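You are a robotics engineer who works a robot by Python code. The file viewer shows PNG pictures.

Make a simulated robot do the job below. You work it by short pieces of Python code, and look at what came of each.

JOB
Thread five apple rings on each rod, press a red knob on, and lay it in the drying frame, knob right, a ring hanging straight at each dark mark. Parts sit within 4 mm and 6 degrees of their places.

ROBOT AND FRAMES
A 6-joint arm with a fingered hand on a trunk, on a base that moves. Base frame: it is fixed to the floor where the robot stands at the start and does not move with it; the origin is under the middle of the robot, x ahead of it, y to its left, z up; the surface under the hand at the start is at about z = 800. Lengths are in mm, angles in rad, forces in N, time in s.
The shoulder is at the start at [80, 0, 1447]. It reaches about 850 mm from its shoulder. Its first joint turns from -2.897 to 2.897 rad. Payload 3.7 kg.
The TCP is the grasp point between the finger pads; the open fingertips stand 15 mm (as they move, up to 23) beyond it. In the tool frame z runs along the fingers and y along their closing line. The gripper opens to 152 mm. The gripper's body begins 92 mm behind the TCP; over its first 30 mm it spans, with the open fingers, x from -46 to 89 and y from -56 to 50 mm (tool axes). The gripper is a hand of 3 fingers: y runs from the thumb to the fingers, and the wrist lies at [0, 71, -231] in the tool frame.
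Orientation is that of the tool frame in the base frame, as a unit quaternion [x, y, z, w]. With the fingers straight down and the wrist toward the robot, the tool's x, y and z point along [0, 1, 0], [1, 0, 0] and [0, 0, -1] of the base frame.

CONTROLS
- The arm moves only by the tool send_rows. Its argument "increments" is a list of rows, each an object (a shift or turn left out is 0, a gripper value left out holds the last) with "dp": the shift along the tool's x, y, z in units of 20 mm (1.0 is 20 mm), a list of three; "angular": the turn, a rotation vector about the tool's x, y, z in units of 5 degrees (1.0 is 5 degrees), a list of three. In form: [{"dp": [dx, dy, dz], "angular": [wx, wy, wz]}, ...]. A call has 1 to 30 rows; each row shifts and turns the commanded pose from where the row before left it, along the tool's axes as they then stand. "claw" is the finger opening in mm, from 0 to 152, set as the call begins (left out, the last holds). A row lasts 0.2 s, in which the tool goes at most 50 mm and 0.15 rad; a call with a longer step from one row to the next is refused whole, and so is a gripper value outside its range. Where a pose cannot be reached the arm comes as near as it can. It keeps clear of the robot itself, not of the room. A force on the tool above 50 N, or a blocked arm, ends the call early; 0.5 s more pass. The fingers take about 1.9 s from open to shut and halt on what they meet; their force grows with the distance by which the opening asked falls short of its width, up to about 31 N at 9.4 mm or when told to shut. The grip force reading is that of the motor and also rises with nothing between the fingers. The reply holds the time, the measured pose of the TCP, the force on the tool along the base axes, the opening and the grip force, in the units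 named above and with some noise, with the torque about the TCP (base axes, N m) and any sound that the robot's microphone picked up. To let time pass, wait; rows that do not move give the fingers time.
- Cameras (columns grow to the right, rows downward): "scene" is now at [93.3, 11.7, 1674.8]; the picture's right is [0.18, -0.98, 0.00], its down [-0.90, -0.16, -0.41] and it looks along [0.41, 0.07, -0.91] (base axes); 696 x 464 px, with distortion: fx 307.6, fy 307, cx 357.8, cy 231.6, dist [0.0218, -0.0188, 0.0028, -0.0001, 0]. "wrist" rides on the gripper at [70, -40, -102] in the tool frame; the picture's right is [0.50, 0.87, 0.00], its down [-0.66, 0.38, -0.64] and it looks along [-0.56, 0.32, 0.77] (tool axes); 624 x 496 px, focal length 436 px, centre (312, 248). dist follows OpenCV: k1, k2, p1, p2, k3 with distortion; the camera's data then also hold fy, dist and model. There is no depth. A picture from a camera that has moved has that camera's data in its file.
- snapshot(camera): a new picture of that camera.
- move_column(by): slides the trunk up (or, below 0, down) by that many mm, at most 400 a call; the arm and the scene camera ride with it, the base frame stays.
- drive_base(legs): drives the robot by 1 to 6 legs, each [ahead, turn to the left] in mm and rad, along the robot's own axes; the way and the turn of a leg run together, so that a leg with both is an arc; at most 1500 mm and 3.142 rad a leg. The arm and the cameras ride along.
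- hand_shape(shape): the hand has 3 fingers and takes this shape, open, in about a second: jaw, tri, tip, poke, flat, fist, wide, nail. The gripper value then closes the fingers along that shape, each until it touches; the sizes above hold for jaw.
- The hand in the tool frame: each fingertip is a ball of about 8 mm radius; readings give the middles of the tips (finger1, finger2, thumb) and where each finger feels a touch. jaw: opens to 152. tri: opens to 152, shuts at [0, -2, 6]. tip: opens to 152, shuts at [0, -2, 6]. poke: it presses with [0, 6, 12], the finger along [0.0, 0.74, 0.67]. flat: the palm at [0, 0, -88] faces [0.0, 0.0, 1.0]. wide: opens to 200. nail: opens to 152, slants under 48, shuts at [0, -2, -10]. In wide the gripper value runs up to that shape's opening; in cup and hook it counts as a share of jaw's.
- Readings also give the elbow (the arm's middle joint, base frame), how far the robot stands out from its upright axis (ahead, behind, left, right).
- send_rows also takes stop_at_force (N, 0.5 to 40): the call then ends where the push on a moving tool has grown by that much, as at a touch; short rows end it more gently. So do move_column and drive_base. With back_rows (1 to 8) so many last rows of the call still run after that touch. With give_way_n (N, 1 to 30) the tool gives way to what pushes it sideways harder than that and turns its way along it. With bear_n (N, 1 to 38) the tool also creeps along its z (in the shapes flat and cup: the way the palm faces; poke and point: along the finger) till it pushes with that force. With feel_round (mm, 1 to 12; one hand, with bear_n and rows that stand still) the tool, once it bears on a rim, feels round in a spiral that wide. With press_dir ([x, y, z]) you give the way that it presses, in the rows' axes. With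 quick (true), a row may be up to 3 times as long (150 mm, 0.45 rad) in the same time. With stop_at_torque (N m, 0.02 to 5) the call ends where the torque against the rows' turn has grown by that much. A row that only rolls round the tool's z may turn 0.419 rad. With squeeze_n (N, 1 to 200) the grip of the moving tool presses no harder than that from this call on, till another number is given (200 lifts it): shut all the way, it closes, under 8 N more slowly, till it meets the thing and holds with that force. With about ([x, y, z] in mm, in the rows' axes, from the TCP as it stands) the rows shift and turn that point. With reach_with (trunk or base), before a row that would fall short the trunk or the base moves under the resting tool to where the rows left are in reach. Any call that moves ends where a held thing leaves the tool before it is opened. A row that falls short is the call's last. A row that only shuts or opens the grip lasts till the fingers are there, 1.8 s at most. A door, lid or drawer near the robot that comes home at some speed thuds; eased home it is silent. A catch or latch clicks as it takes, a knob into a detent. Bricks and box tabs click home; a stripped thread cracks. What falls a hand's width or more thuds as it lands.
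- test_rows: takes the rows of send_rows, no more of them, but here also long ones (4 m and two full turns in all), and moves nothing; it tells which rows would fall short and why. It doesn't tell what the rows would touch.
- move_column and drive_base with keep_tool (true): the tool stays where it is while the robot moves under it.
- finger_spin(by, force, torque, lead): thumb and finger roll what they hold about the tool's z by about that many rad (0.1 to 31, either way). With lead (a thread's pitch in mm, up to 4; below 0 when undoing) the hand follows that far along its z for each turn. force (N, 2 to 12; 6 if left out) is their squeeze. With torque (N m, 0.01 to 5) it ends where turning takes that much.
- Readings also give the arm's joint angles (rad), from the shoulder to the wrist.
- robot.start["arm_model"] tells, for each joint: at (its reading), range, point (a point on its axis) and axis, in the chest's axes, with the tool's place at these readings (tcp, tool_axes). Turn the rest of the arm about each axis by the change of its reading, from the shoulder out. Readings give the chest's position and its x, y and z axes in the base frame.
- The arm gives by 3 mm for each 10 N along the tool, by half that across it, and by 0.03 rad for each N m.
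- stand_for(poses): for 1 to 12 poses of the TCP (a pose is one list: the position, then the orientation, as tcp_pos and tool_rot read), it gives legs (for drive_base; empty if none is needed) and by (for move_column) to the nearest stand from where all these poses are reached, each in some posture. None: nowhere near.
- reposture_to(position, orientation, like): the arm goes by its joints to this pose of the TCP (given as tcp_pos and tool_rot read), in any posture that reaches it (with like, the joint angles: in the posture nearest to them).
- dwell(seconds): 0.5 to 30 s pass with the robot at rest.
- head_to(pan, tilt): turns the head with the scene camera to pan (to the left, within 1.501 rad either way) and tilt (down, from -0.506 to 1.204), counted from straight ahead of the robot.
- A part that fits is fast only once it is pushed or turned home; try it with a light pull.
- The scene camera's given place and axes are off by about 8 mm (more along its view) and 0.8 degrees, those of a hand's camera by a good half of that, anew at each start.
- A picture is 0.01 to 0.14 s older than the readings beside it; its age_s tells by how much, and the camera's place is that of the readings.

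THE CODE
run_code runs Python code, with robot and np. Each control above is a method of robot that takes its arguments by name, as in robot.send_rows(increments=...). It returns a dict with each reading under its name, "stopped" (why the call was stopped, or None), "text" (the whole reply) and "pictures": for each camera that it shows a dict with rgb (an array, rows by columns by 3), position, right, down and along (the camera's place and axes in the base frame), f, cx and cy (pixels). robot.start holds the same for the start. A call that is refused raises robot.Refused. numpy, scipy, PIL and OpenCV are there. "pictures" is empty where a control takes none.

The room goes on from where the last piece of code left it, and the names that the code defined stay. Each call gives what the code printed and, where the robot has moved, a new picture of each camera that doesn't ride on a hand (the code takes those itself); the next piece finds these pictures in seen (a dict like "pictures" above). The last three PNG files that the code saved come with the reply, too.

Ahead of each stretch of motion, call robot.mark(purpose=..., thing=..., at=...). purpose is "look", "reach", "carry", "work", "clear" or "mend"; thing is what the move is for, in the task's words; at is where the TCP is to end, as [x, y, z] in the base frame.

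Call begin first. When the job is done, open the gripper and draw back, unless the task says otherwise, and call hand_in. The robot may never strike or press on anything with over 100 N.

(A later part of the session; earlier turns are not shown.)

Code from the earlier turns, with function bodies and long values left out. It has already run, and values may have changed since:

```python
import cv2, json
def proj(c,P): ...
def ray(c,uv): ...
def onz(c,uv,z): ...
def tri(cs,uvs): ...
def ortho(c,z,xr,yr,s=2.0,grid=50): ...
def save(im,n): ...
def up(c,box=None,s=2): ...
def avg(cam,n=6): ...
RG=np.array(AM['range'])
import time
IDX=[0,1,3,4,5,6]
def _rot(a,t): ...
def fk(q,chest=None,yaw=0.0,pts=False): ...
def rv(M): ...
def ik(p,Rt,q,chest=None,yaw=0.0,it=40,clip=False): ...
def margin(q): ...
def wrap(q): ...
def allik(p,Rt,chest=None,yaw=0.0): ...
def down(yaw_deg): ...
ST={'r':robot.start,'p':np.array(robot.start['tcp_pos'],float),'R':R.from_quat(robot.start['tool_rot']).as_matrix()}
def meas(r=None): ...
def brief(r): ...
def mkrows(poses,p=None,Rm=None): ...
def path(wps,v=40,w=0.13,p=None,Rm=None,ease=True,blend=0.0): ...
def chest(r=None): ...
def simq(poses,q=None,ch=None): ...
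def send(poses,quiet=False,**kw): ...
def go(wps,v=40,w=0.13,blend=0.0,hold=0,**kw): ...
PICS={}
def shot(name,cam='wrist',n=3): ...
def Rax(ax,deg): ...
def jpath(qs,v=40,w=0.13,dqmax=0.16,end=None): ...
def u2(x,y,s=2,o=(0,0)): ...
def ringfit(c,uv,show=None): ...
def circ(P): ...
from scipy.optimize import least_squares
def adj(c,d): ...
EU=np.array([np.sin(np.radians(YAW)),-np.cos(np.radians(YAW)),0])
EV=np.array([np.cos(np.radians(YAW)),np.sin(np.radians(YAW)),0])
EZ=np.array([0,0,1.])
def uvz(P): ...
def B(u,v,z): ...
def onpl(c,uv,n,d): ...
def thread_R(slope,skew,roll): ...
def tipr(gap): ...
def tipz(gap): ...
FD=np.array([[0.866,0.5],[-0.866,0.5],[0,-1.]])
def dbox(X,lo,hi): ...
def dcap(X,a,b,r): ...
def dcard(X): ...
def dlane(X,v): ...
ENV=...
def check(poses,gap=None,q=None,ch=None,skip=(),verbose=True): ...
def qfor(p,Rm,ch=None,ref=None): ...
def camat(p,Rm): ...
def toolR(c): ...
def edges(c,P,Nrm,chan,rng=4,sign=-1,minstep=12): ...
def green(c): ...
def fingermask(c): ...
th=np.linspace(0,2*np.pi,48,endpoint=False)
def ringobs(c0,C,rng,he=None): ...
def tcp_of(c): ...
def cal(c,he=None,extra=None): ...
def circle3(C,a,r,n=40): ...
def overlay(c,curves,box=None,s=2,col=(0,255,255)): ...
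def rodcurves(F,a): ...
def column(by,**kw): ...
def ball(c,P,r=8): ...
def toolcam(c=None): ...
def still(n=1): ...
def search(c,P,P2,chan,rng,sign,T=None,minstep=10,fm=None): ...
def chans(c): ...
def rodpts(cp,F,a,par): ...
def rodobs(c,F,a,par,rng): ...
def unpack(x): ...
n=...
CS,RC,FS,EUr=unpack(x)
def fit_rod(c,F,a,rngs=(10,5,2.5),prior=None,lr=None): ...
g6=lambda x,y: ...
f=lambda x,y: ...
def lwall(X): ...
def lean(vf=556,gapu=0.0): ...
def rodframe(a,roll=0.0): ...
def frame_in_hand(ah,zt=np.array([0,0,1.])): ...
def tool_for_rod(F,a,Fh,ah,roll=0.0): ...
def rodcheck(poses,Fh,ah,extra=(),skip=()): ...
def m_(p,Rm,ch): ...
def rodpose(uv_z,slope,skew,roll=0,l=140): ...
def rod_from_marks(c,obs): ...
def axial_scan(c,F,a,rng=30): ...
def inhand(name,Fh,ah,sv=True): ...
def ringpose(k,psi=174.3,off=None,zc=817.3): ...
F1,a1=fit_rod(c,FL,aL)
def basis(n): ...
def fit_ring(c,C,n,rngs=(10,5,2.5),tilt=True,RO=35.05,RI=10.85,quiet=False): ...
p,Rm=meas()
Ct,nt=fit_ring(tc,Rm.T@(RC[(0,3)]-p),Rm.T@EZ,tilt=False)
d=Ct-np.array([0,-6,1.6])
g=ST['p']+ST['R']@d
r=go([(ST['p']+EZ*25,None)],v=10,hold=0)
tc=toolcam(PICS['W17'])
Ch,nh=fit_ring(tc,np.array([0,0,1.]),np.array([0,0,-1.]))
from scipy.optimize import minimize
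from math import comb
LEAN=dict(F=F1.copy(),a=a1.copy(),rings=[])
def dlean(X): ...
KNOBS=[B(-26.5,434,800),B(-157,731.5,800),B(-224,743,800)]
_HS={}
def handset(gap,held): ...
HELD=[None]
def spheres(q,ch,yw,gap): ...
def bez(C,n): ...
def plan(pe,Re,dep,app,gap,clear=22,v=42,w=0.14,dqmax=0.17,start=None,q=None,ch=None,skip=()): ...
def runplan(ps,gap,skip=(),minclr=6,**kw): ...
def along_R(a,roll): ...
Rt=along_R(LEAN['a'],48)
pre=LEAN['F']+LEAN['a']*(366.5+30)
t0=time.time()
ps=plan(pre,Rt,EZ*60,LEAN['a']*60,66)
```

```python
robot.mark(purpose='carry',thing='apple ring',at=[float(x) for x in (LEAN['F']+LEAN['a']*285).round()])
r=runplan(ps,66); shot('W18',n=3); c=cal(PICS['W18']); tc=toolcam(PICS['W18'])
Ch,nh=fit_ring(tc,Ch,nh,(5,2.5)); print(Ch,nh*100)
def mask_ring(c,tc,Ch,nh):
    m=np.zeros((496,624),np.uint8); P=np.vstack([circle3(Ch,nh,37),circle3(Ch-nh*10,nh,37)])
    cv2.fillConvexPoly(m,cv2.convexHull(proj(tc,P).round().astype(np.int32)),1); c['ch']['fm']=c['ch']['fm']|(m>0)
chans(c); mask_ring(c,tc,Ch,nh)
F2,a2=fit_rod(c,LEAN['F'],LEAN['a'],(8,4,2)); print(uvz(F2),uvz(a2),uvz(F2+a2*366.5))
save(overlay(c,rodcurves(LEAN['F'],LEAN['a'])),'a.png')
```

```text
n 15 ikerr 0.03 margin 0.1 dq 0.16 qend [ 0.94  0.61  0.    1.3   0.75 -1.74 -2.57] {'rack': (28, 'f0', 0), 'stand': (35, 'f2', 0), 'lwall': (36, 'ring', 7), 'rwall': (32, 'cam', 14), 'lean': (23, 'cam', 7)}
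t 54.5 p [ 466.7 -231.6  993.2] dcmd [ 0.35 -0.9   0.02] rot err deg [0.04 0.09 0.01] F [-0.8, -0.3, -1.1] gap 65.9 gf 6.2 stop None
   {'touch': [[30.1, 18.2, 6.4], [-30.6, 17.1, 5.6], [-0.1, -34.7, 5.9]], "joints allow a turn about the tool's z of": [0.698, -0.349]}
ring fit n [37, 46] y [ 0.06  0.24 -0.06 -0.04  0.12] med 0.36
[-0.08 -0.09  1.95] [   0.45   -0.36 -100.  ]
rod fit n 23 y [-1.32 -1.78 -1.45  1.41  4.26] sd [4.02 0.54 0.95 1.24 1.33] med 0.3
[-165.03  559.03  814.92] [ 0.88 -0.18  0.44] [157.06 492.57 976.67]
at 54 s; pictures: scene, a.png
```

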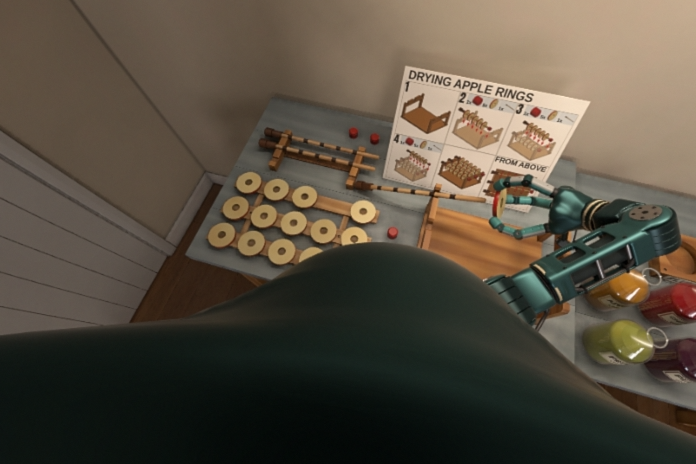

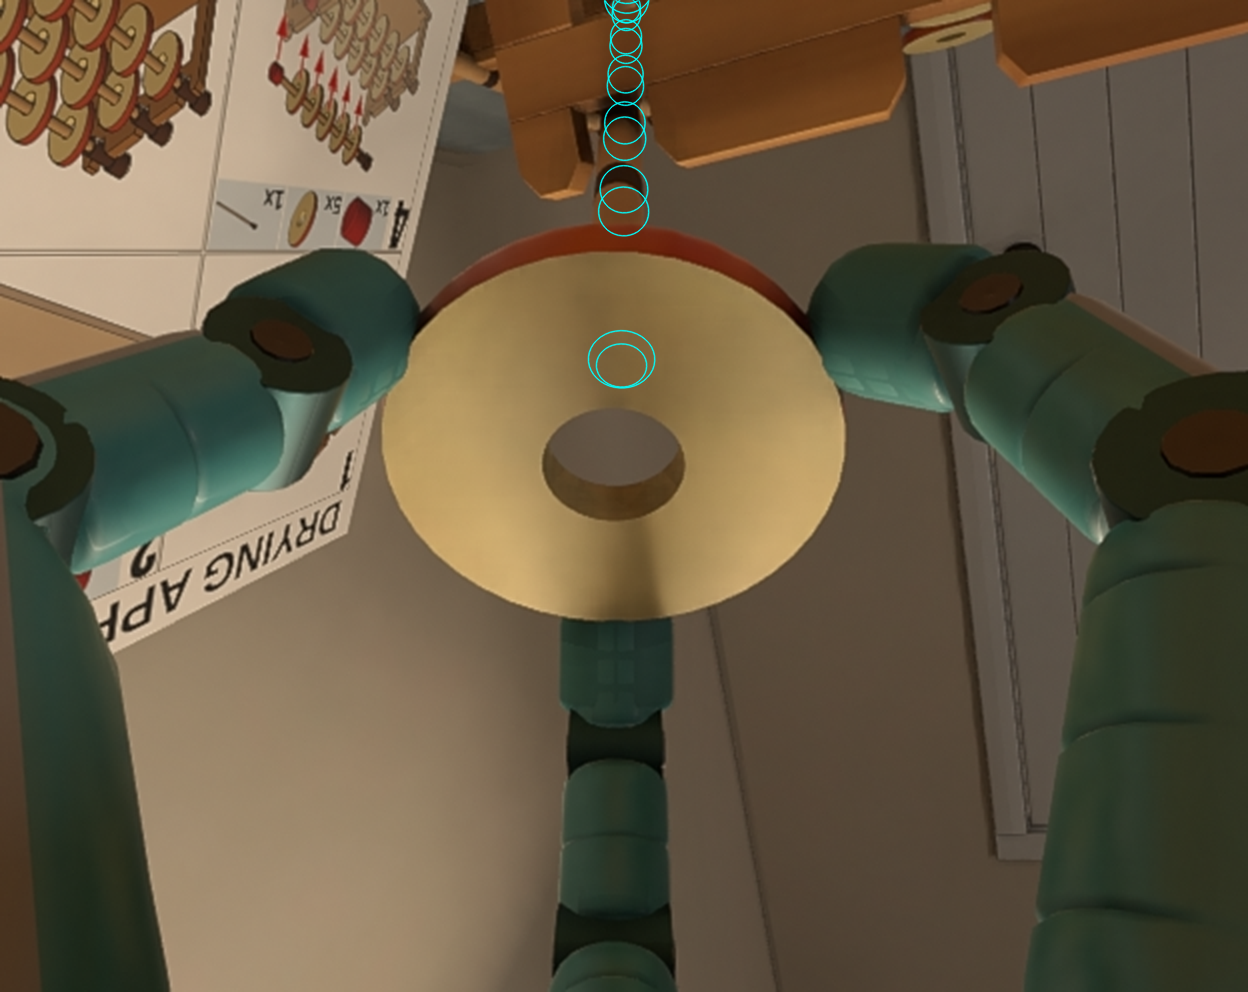

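```python
def bright(c,g=0.6):
    d=dict(c); d['rgb']=(255*(c['rgb']/255.)**g).astype(np.uint8); return d
save(up(bright(c),(240,20,380,130),9),'a.png')
save(overlay(bright(c),rodcurves(LEAN['F'],LEAN['a']),(240,20,380,130),9),'b.png')
s=avg('scene',8); save(up(s,(410,160,560,250),9),'c.png')
```

```text
at 54 s; pictures: a.png, b.png, c.png
```

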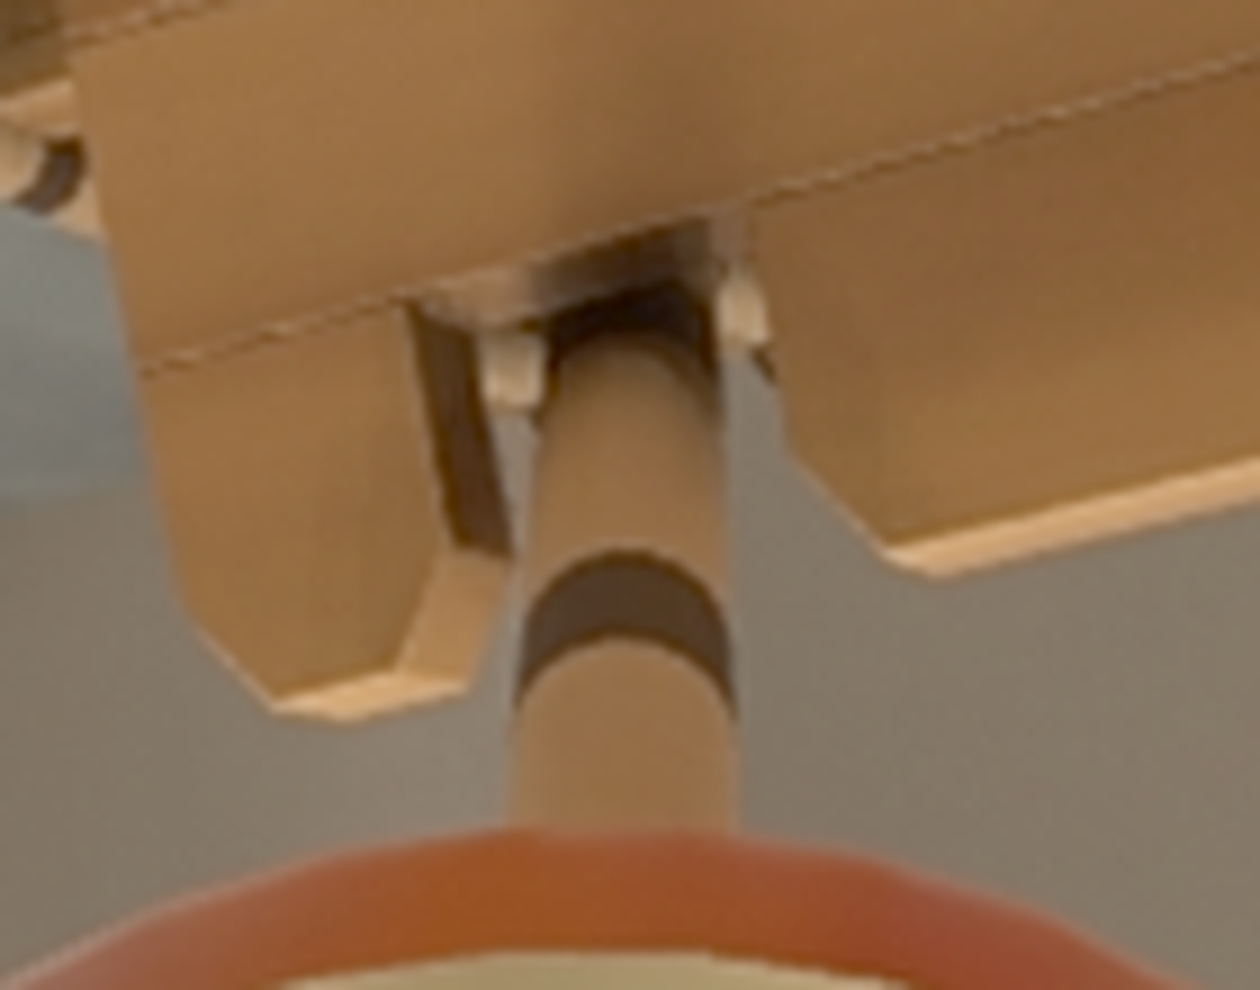

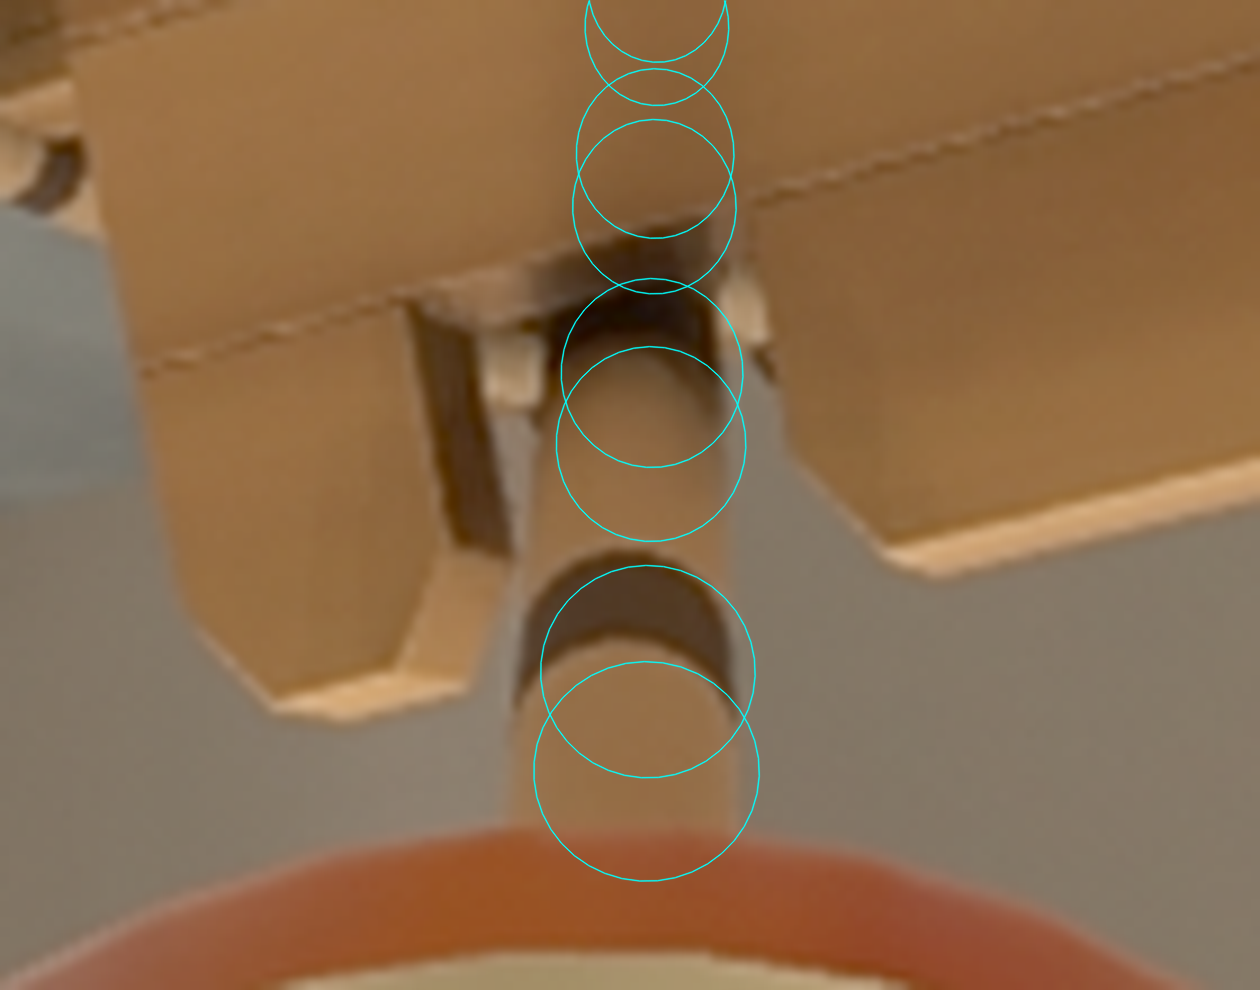

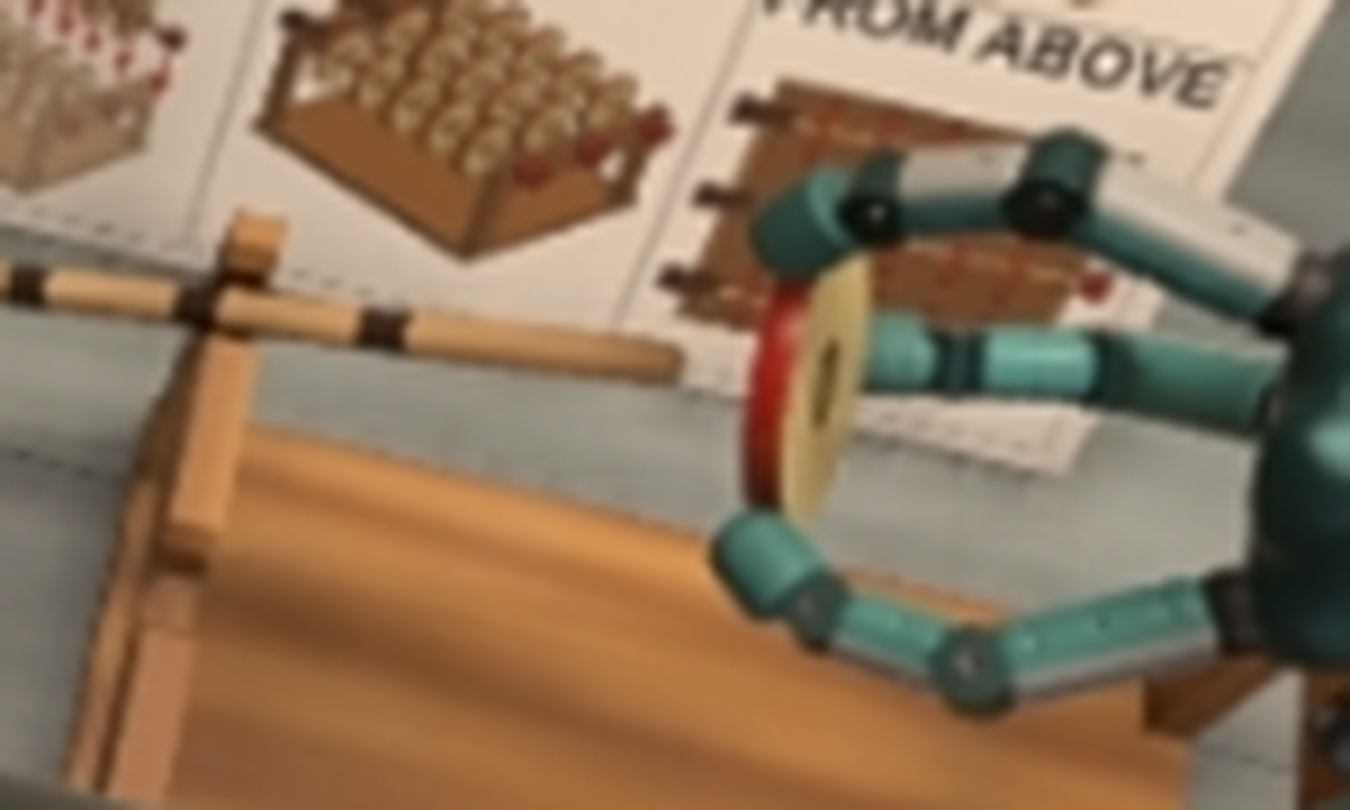

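```python
tip=B(157.1,493.4,977.0); Ff=B(-162.5,555.5,811.8); a_=(tip-Ff)/np.linalg.norm(tip-Ff); LEAN['F']=tip-a_*366.5; LEAN['a']=a_
def dn(a): d=-EZ+a*a[2]; return d/np.linalg.norm(d)
F,a=LEAN['F'],LEAN['a']; Rt=along_R(a,48)
ps=path([(F+a*384,Rt),(F+a*345,Rt),(F+a*300,Rt),(F+a*290+dn(a)*3.5,Rt)],v=14)
check(ps,gap=86,skip=('lean',))
r=send(ps); shot('W19',n=2); c=cal(PICS['W19'])
save(overlay(bright(c),rodcurves(F,a)),'a.png')
```

```text
n 9 ikerr 0.0 margin 0.28 dq 0.03 qend [ 0.77  0.43  0.    1.42  0.71 -1.58 -2.5 ] {'lwall': (11, 'ring', 8), 'rwall': (32, 'cam', 0)}
t 56.8 p [ 494.4 -143.3  940. ] dcmd [-0.1  -1.8   0.74] rot err deg [-0.19 -0.29 -0.08] F [-0.3, 0.0, 0.6] gap 65.9 gf 5.8 stop None
   {'touch': [[30.4, 18.4, 6.4], [-30.9, 16.6, 5.4], [0.0, -35.2, 5.9]], "joints allow a turn about the tool's z of": [0.873, -0.349]}
at 57 s; pictures: scene, a.png
```

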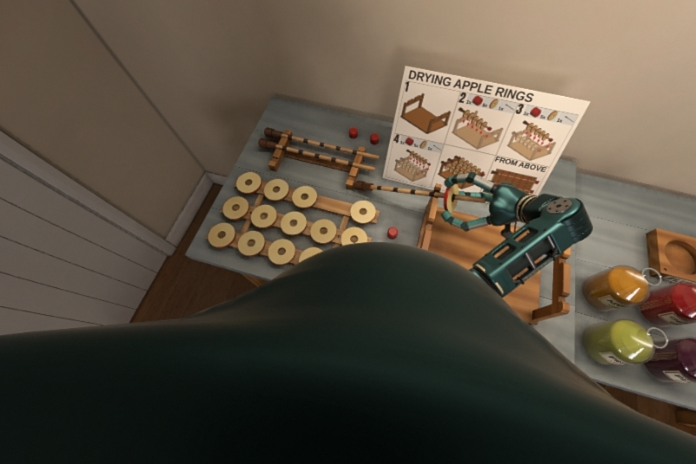

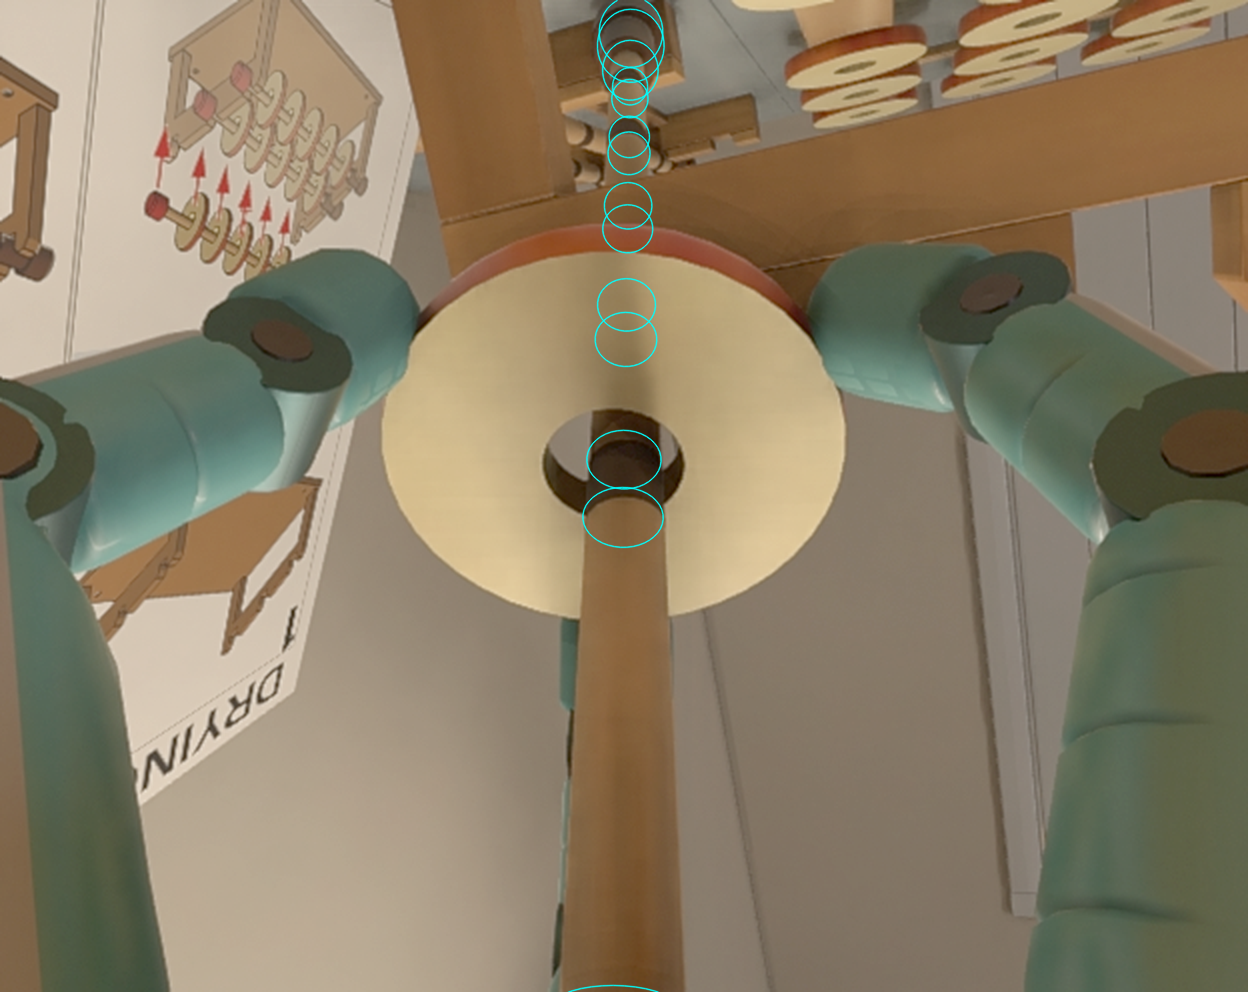

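```python
robot.mark(purpose='clear',thing='apple ring',at=[float(x) for x in (F+a*390).round()])
send(still(1),claw=88,quiet=True); HELD[0]=None
r=go([(F+a*385+dn(a)*2,Rt)],v=26); shot('W20',n=2); c=cal(PICS['W20'])
save(overlay(bright(c),rodcurves(F,a)),'a.png'); s=avg('scene',8); save(up(s,(340,160,560,250),6),'b.png')
```

```text
t 59.5 p [ 468.7 -224.6  983.9] dcmd [-1.66 -2.6   0.31] rot err deg [-0.13 -0.33 -0.22] F [0.2, 0.4, -0.6] gap 87.1 gf 0.1 stop None
   {"joints allow a turn about the tool's z of": [0.698, -0.349]}
at 59 s; pictures: scene, a.png, b.png
```

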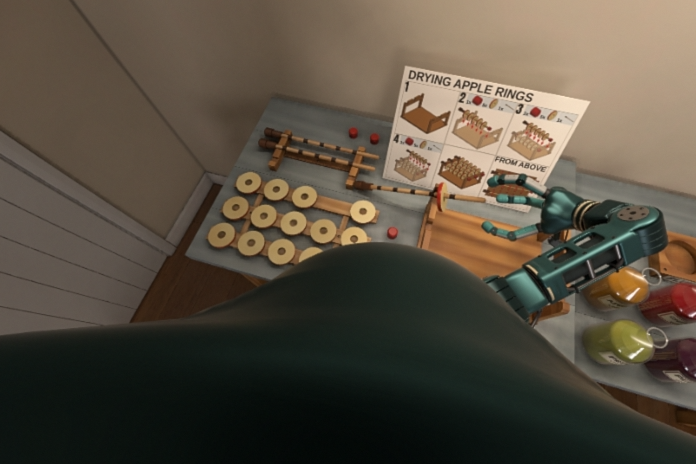

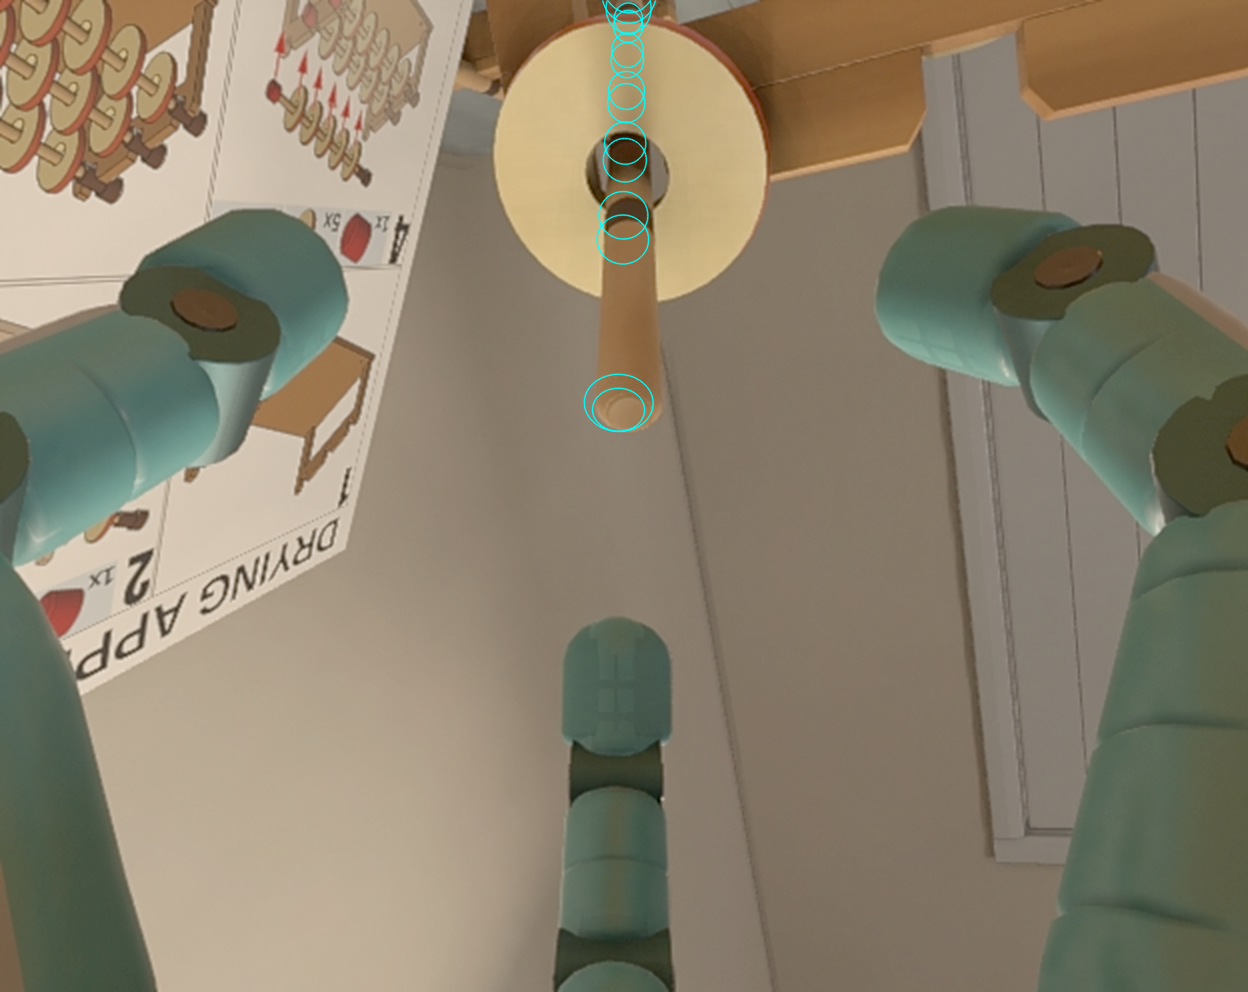

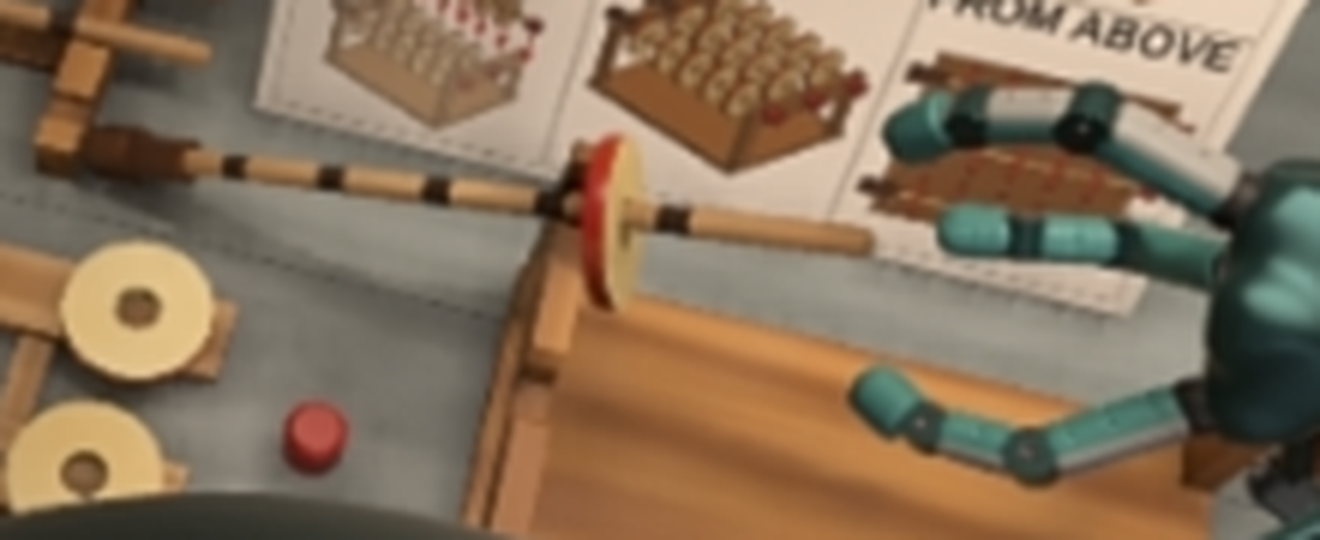

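```python
LT=366.5
def tippts(cp,Tp,a):
    """silhouette near the tip, the far arc of the tip's shoulder, and the last mark"""
    P=[];P2=[];T=[];K=[]; rad=5.9
    for d in (6,11,16,22,28,34,40,46,52,58):
        C=Tp-a*d; e1=cp-C; e1-=(e1@a)*a; dist=np.linalg.norm(e1); e1/=dist; e2=np.cross(a,e1); s=rad/dist
        for sg in (-1,1):
            nn=s*e1+sg*np.sqrt(1-s*s)*e2; P.append(C+rad*nn);P2.append(C+(rad+.5)*nn);T.append(a);K.append(1)
    for e in (-1,1):
        C=Tp-a*(LT-290.4-e*6.9); e1=cp-C; e1-=(e1@a)*a; e1/=np.linalg.norm(e1); e2=np.cross(a,e1)
        for t in (-0.8,-0.4,0,0.4,0.8):
            p=C+rad*(np.cos(t)*e1+np.sin(t)*e2); P.append(p);P2.append(p+a*e*0.5);T.append(-np.sin(t)*e1+np.cos(t)*e2);K.append(0)
    C=Tp-a*TIPCH; e1=cp-C; e1-=(e1@a)*a; e1/=np.linalg.norm(e1); e2=np.cross(a,e1)
    for t in (-1.1,-0.8,-0.5,-0.25,0,0.25,0.5,0.8,1.1):
        nn=-np.cos(t)*e1+np.sin(t)*e2; P.append(C+rad*nn);P2.append(C+(rad+.5)*nn);T.append(np.sin(t)*e1+np.cos(t)*e2);K.append(2)
    return np.array(P),np.array(P2),np.array(T),np.array(K)
TIPCH=3.0
def fit_tip(c,Tp,a,rngs=(9,4,2),mark=True,pa=3.0,pt=0.01):
    ch=chans(c); e1,e2=basis(a); y=np.zeros(5)
    def un(y):
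        aa=a+(y[3]*e1+y[4]*e2)/100+(y[1]*e1+y[2]*e2)/366; aa/=np.linalg.norm(aa); return Tp+y[0]*a+y[1]*e1+y[2]*e2,aa
    for rng in rngs:
        P,P2,T,K=tippts(c['position'],*un(y))
        o1,n1,k1=search(c,P,P2,ch['r'],rng,1,T,12,ch['fm']); o2,n2,k2=search(c,P,P2,ch['o'],rng,-1,T,5,ch['fm'])
        m=(K==0)[:,None]; ob,n,ok=np.where(m,o1,o2),np.where(m,n1,n2),np.where(K==0,k1&mark,k2)
        fn=lambda y:np.r_[((proj(c,tippts(c['position'],*un(y))[0][ok])-ob[ok])*n[ok]).sum(1)/0.5,y[0]/pa,y[1:3]/6,y[3:]/(pt*100)]
        s=least_squares(fn,y,loss='cauchy' if rng<7 else 'soft_l1',f_scale=1.5); y=s.x
    print('tip fit n',[int((ok&(K==k)).sum()) for k in range(3)],'y',y,'sd',np.sqrt(np.diag(np.linalg.inv(s.jac.T@s.jac))),'med',np.median(np.abs(s.fun)).round(2))
    return un(y)
c=cal(PICS['W20']); Tp,a_=fit_tip(c,F+a*LT,a); print(uvz(Tp),uvz(a_),uvz(Tp-a_*LT))
save(overlay(bright(c),rodcurves(Tp-a_*LT,a_)[-2:]+[circle3(Tp-a_*TIPCH,a_,5.9),circle3(Tp,a_,3)],(260,80,370,230),7),'a.png')
save(up(bright(c),(280,170,350,230),12),'b.png')
```

```text
tip fit n [10, 14, 9] y [ 0.94  1.8  -0.43  0.11  0.86] sd [1.11 0.15 0.85 0.22 0.36] med 0.33
[157.35 491.55 977.91] [ 0.88 -0.18  0.45] [-164.16  556.44  814.38]
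at 59 s; pictures: a.png, b.png
```

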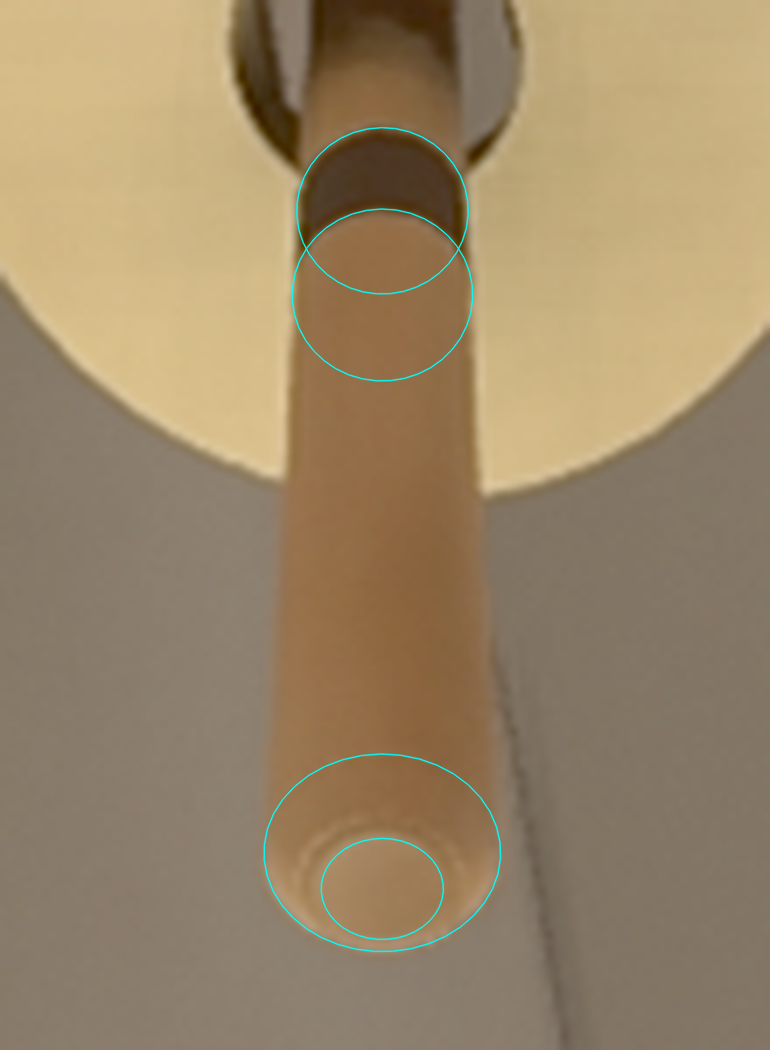

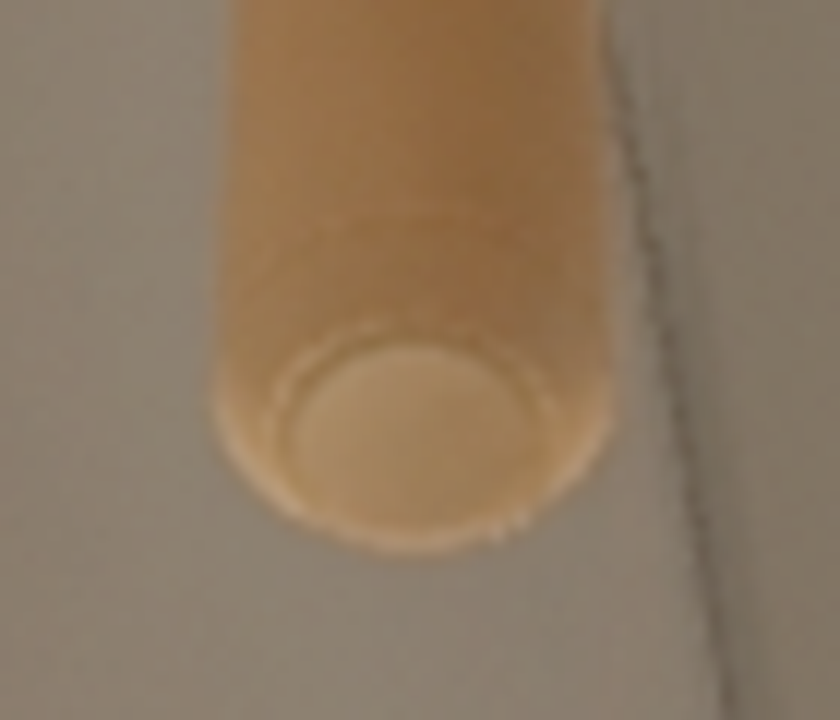

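```python
LEAN['F'],LEAN['a']=Tp-a_*LT,a_; LEAN['rings']=[270]
NP=[20]
def nm():
    NP[0]+=1; return f'W{NP[0]}'
def mark(purpose,thing,at): robot.mark(purpose=purpose,thing=thing,at=[float(x) for x in np.round(at)])
def fetch_ring(k,psi=174.3,off=None,dep=None,h=38):
    off=-6*EV if off is None else off
    g,Rg=ringpose(k,psi,off); mark('reach','apple ring',g); HELD[0]=None
    dep=(LEAN['a']*25+EZ*45) if dep is None else dep
    ps=plan(g+EZ*h,Rg,dep,EZ*70,88); runplan(ps,88,claw=88,quiet=True)
    return grip_ring(k,off)
def grip_ring(k,off,by_column=False):
    n=nm(); shot(n,n=2); tc=toolcam(PICS[n]); p,Rm=meas()
    Ct,nt=fit_ring(tc,Rm.T@(RC[k]-p),Rm.T@EZ,tilt=False); seen_=p+Rm@Ct
    print('ring seen',uvz(seen_),'off',uvz(seen_-RC[k])); assert np.linalg.norm(seen_-RC[k])<6
    d=Ct-(Rm.T@(-off)+[0,0,1.6])
    go([(ST['p']+ST['R']@d,None)],v=16,quiet=True)
    r=send(still(3),claw=58,squeeze_n=6); HELD[0]='ring'
    assert 62<r['finger_gap']<70 and r['grasp_force']>3 and all(t is not None for t in r.get('touch',[None])),'no grip'
    return r
def thread(l_end,roll=48):
    F,a=LEAN['F'],LEAN['a']; Rt=along_R(a,roll); mark('carry','apple ring',F+a*l_end)
    ps=plan(F+a*(LT+32),Rt,EZ*80,a*45,66); r=runplan(ps,66,quiet=True)
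    assert 62<r['finger_gap']<70,'ring lost'
    n=nm(); shot(n,n=1); tc=toolcam(PICS[n]); Ch,nh=fit_ring(tc,np.array([0,0,1.9]),np.array([0,0,-1.]),(8,3),quiet=True); print('ring in hand',Ch,nh*100)
    e=ST['R']@np.r_[Ch[:2],0]
    ps=path([(F+a*(LT+14)-e,Rt),(F+a*(LT-6)-e,Rt),(F+a*l_end-e+dn(a)*3,Rt)],v=14)
    return send(ps)
def release_ring(sv=True):
    F,a=LEAN['F'],LEAN['a']; mark('clear','apple ring',F+a*(LT+20))
    send(still(1),claw=88,quiet=True); HELD[0]=None
    go([(F+a*(LT+20)+dn(a)*1,None)],v=26,quiet=True)
    n=nm(); shot(n,n=2); c=cal(PICS[n]); Tp,a_=fit_tip(c,F+a*LT,a,mark=len(LEAN['rings'])<1); print('tip',uvz(Tp),uvz(a_),'moved',uvz(Tp-F-a*LT))
    if sv: save(overlay(bright(c),[circle3(Tp-a_*TIPCH,a_,5.9),circle3(Tp,a_,3.7)]),'a.png')
    LEAN['F'],LEAN['a']=Tp-a_*LT,a_
fetch_ring((0,2)); thread(325)
release_ring(); s=avg('scene',6); save(up(s,(340,160,560,250),6),'b.png')
```

```text
n 14 ikerr 0.04 margin 0.2 dq 0.15 qend [-0.64  0.4   0.    1.49 -0.46 -1.36 -2.43] {'rack': (25, 'f0', 13), 'stand': (28, 'f2', 13), 'lwall': (36, 'f2', 3), 'lean': (22, 'f2', 3)}
ring fit n [48, 48] y [-0.22  0.31 -0.44  0.02  0.01] med 0.23
ring seen [-291.67  470.89  821.47] off [-0.31  0.22 -0.44]
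t 65.0 p [491.6 244.1 823.8] dcmd [-0.14  0.14 -1.48] rot err deg [-0.15  0.17  0.02] F [0.5, 0.0, -0.3] gap 65.9 gf 5.9 stop None
   {'mean force': [-0.07, -0.11, 0.2], 'touch': [[30.1, 18.1, 5.7], [-31.0, 16.9, 5.2], [0.7, -34.1, 5.7]], "joints allow a turn about the tool's z of": [1.745, -0.524]}
n 16 ikerr 0.03 margin 0.11 dq 0.16 qend [ 0.95  0.61  0.    1.29  0.76 -1.73 -2.58] {'table': (28, 'f2', 0), 'rack': (6, 'f0', 0), 'stand': (20, 'f2', 0), 'rwall': (28, 'cam', 15), 'lean': (21, 'ring', 12)}
ring in hand [-0.1   0.12  2.75] [   0.51    0.07 -100.  ]
t 70.4 p [ 483.4 -170.5  957.3] dcmd [-0.62  0.74  0.73] rot err deg [ 0.17 -0.09  0.07] F [-0.1, 0.2, 0.2] gap 65.7 gf 5.8 stop None
   {'touch': [[30.1, 17.9, 6.0], [-30.6, 16.8, 5.9], [-0.1, -35.1, 6.0]], "joints allow a turn about the tool's z of": [0.698, -0.524]}
tip fit n [0, 10, 9] y [-0.47 -0.84 -0.41 -0.39  0.09] sd [1.14 0.18 0.82 0.58 0.99] med 0.18
tip [156.94 492.5  978.02] [ 0.88 -0.17  0.45] moved [-0.4   0.96  0.11]
at 73 s; pictures: scene, a.png, b.png
```

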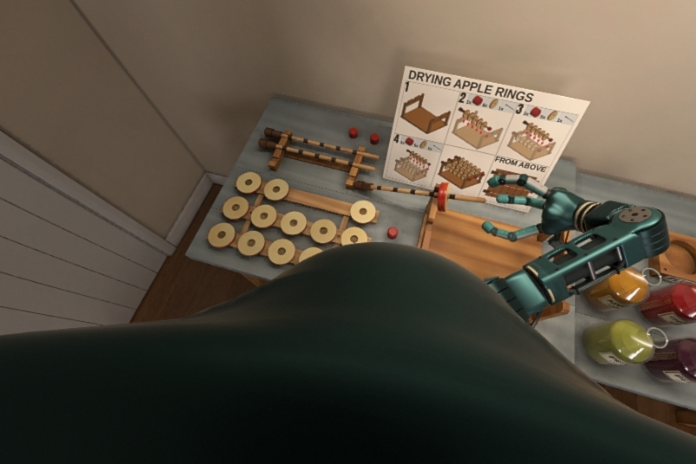

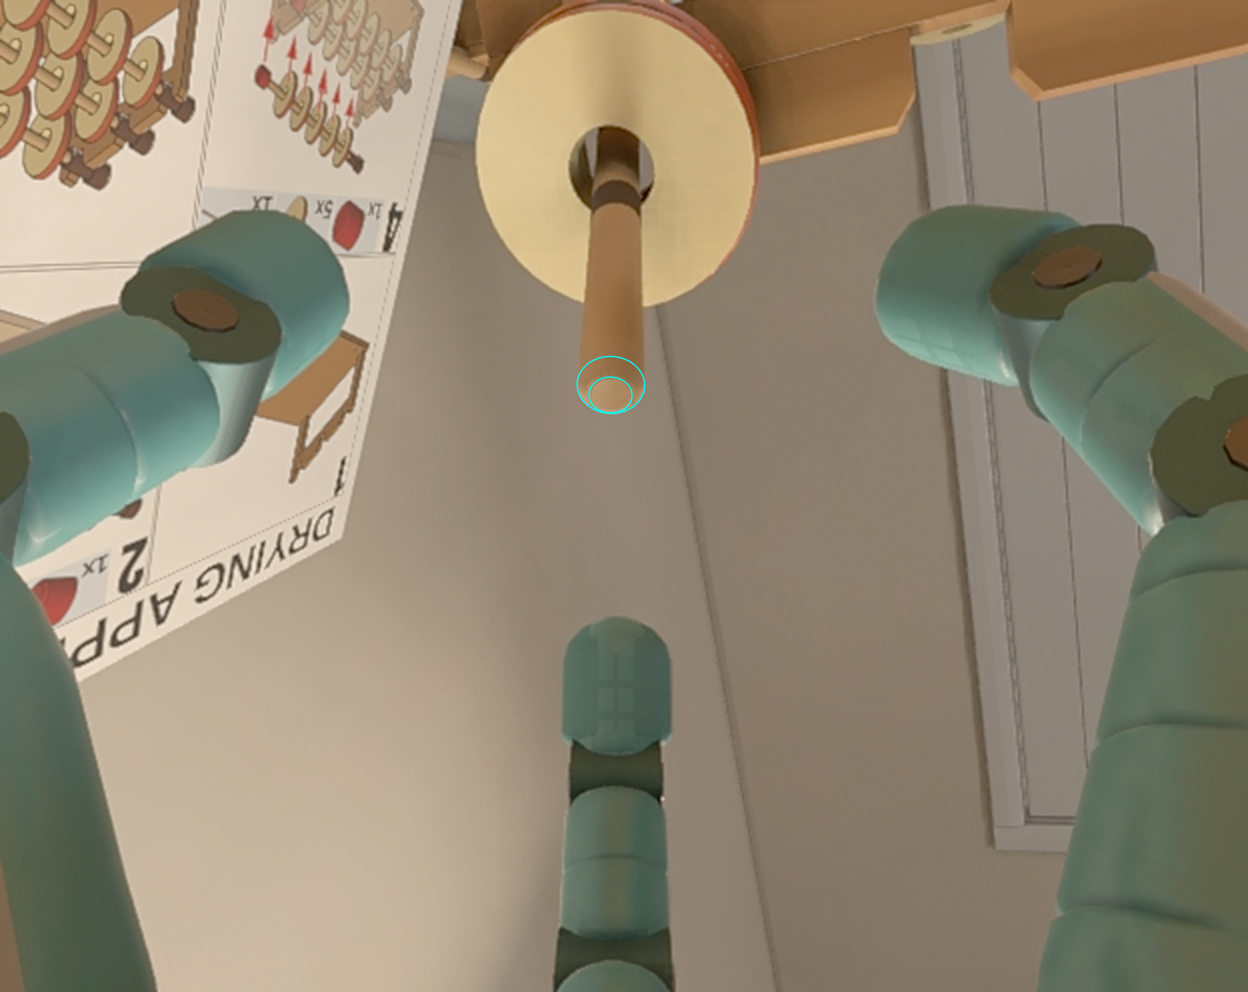

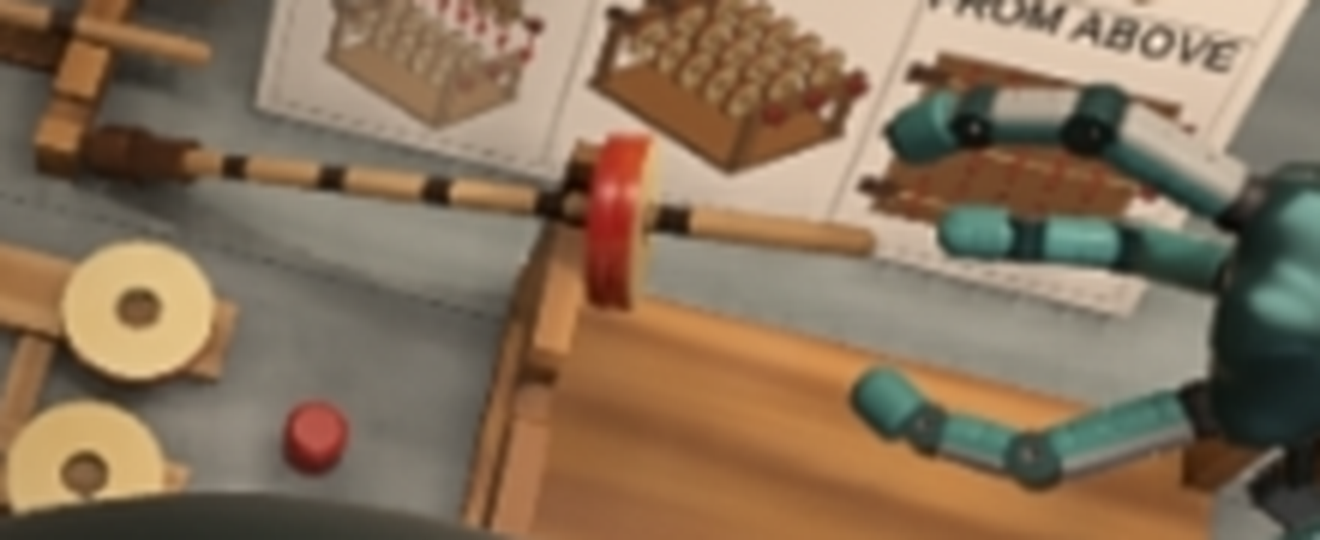

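```python
LEAN['rings']=[268,279]
fetch_ring((0,1)); thread(337)
def slope_dir(a,deg):
    h=a-EZ*a[2]; h/=np.linalg.norm(h); return h*np.cos(np.radians(deg))+EZ*np.sin(np.radians(deg))
def raise_path(top=39,l=337):
    F,a=LEAN['F'],LEAN['a']; s0=np.degrees(np.arcsin(a[2])); out=[]
    for s in np.linspace(s0,top,5):
        b=slope_dir(a,s); out.append((F+b*l-dn(b)*4.8,along_R(slope_dir(a,s0+(s-s0)*0.6),48+(s-s0)*0.6)))
    return out
UPW=raise_path(); ps=path(UPW,v=13,w=0.05); check(ps,skip=('lean',)); print(robot.test_rows(increments=mkrows(ps))['text'])
mark('work','first rod',UPW[-1][0])
r=send(ps+[ps[-1]]*2); s=avg('scene',6); save(up(s,(340,130,560,250),6),'b.png'); n=nm(); shot(n,n=2); save(up(bright(PICS[n])),'a.png')
```

```text
n 16 ikerr 0.05 margin 0.22 dq 0.15 qend [-0.77  0.61  0.    1.12 -0.54 -1.28 -2.24] {'rack': (25, 'f0', 15), 'stand': (28, 'f2', 15), 'lwall': (41, 'f2', 3), 'lean': (20, 'f0', 3)}
ring fit n [48, 48] y [-0.47  1.27  0.41 -0.   -0.  ] med 0.22
ring seen [-378.29  471.98  822.33] off [-0.87  1.04  0.41]
t 78.8 p [500.1 329.4 824.4] dcmd [-1.23  0.01  0.07] rot err deg [-0.08 -0.08 -0.05] F [-0.9, -0.1, -0.1] gap 66.2 gf 5.5 stop None
   {'mean force': [-0.25, -0.09, 0.21], 'touch': [[30.6, 17.3, 5.8], [-31.3, 17.0, 5.5], [0.1, -33.0, 5.3]], "joints allow a turn about the tool's z of": [0.698, -0.524]}
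n 18 ikerr 0.05 margin 0.13 dq 0.16 qend [ 0.94  0.62  0.    1.27  0.76 -1.73 -2.58] {'table': (26, 'f2', 0), 'rack': (4, 'f0', 0), 'stand': (17, 'f2', 0), 'rwall': (29, 'cam', 17), 'lean': (23, 'ring', 14)}
Traceback (most recent call last):
  File "code54", line 3, in <module>
    fetch_ring((0,1)); thread(337)
                       ~~~~~~^^^^^
  File "code53", line 24, in thread
    ps=plan(F+a*(LT+32),Rt,EZ*80,a*45,66); r=runplan(ps,66,quiet=True)
                                             ~~~~~~~^^^^^^^^^^^^^^^^^^
  File "code47", line 75, in runplan
    assert worst>minclr,('clearance',worst)
           ^^^^^^^^^^^^
AssertionError: ('clearance', np.float64(4.4905840542649))
at 79 s; pictures: scene
```

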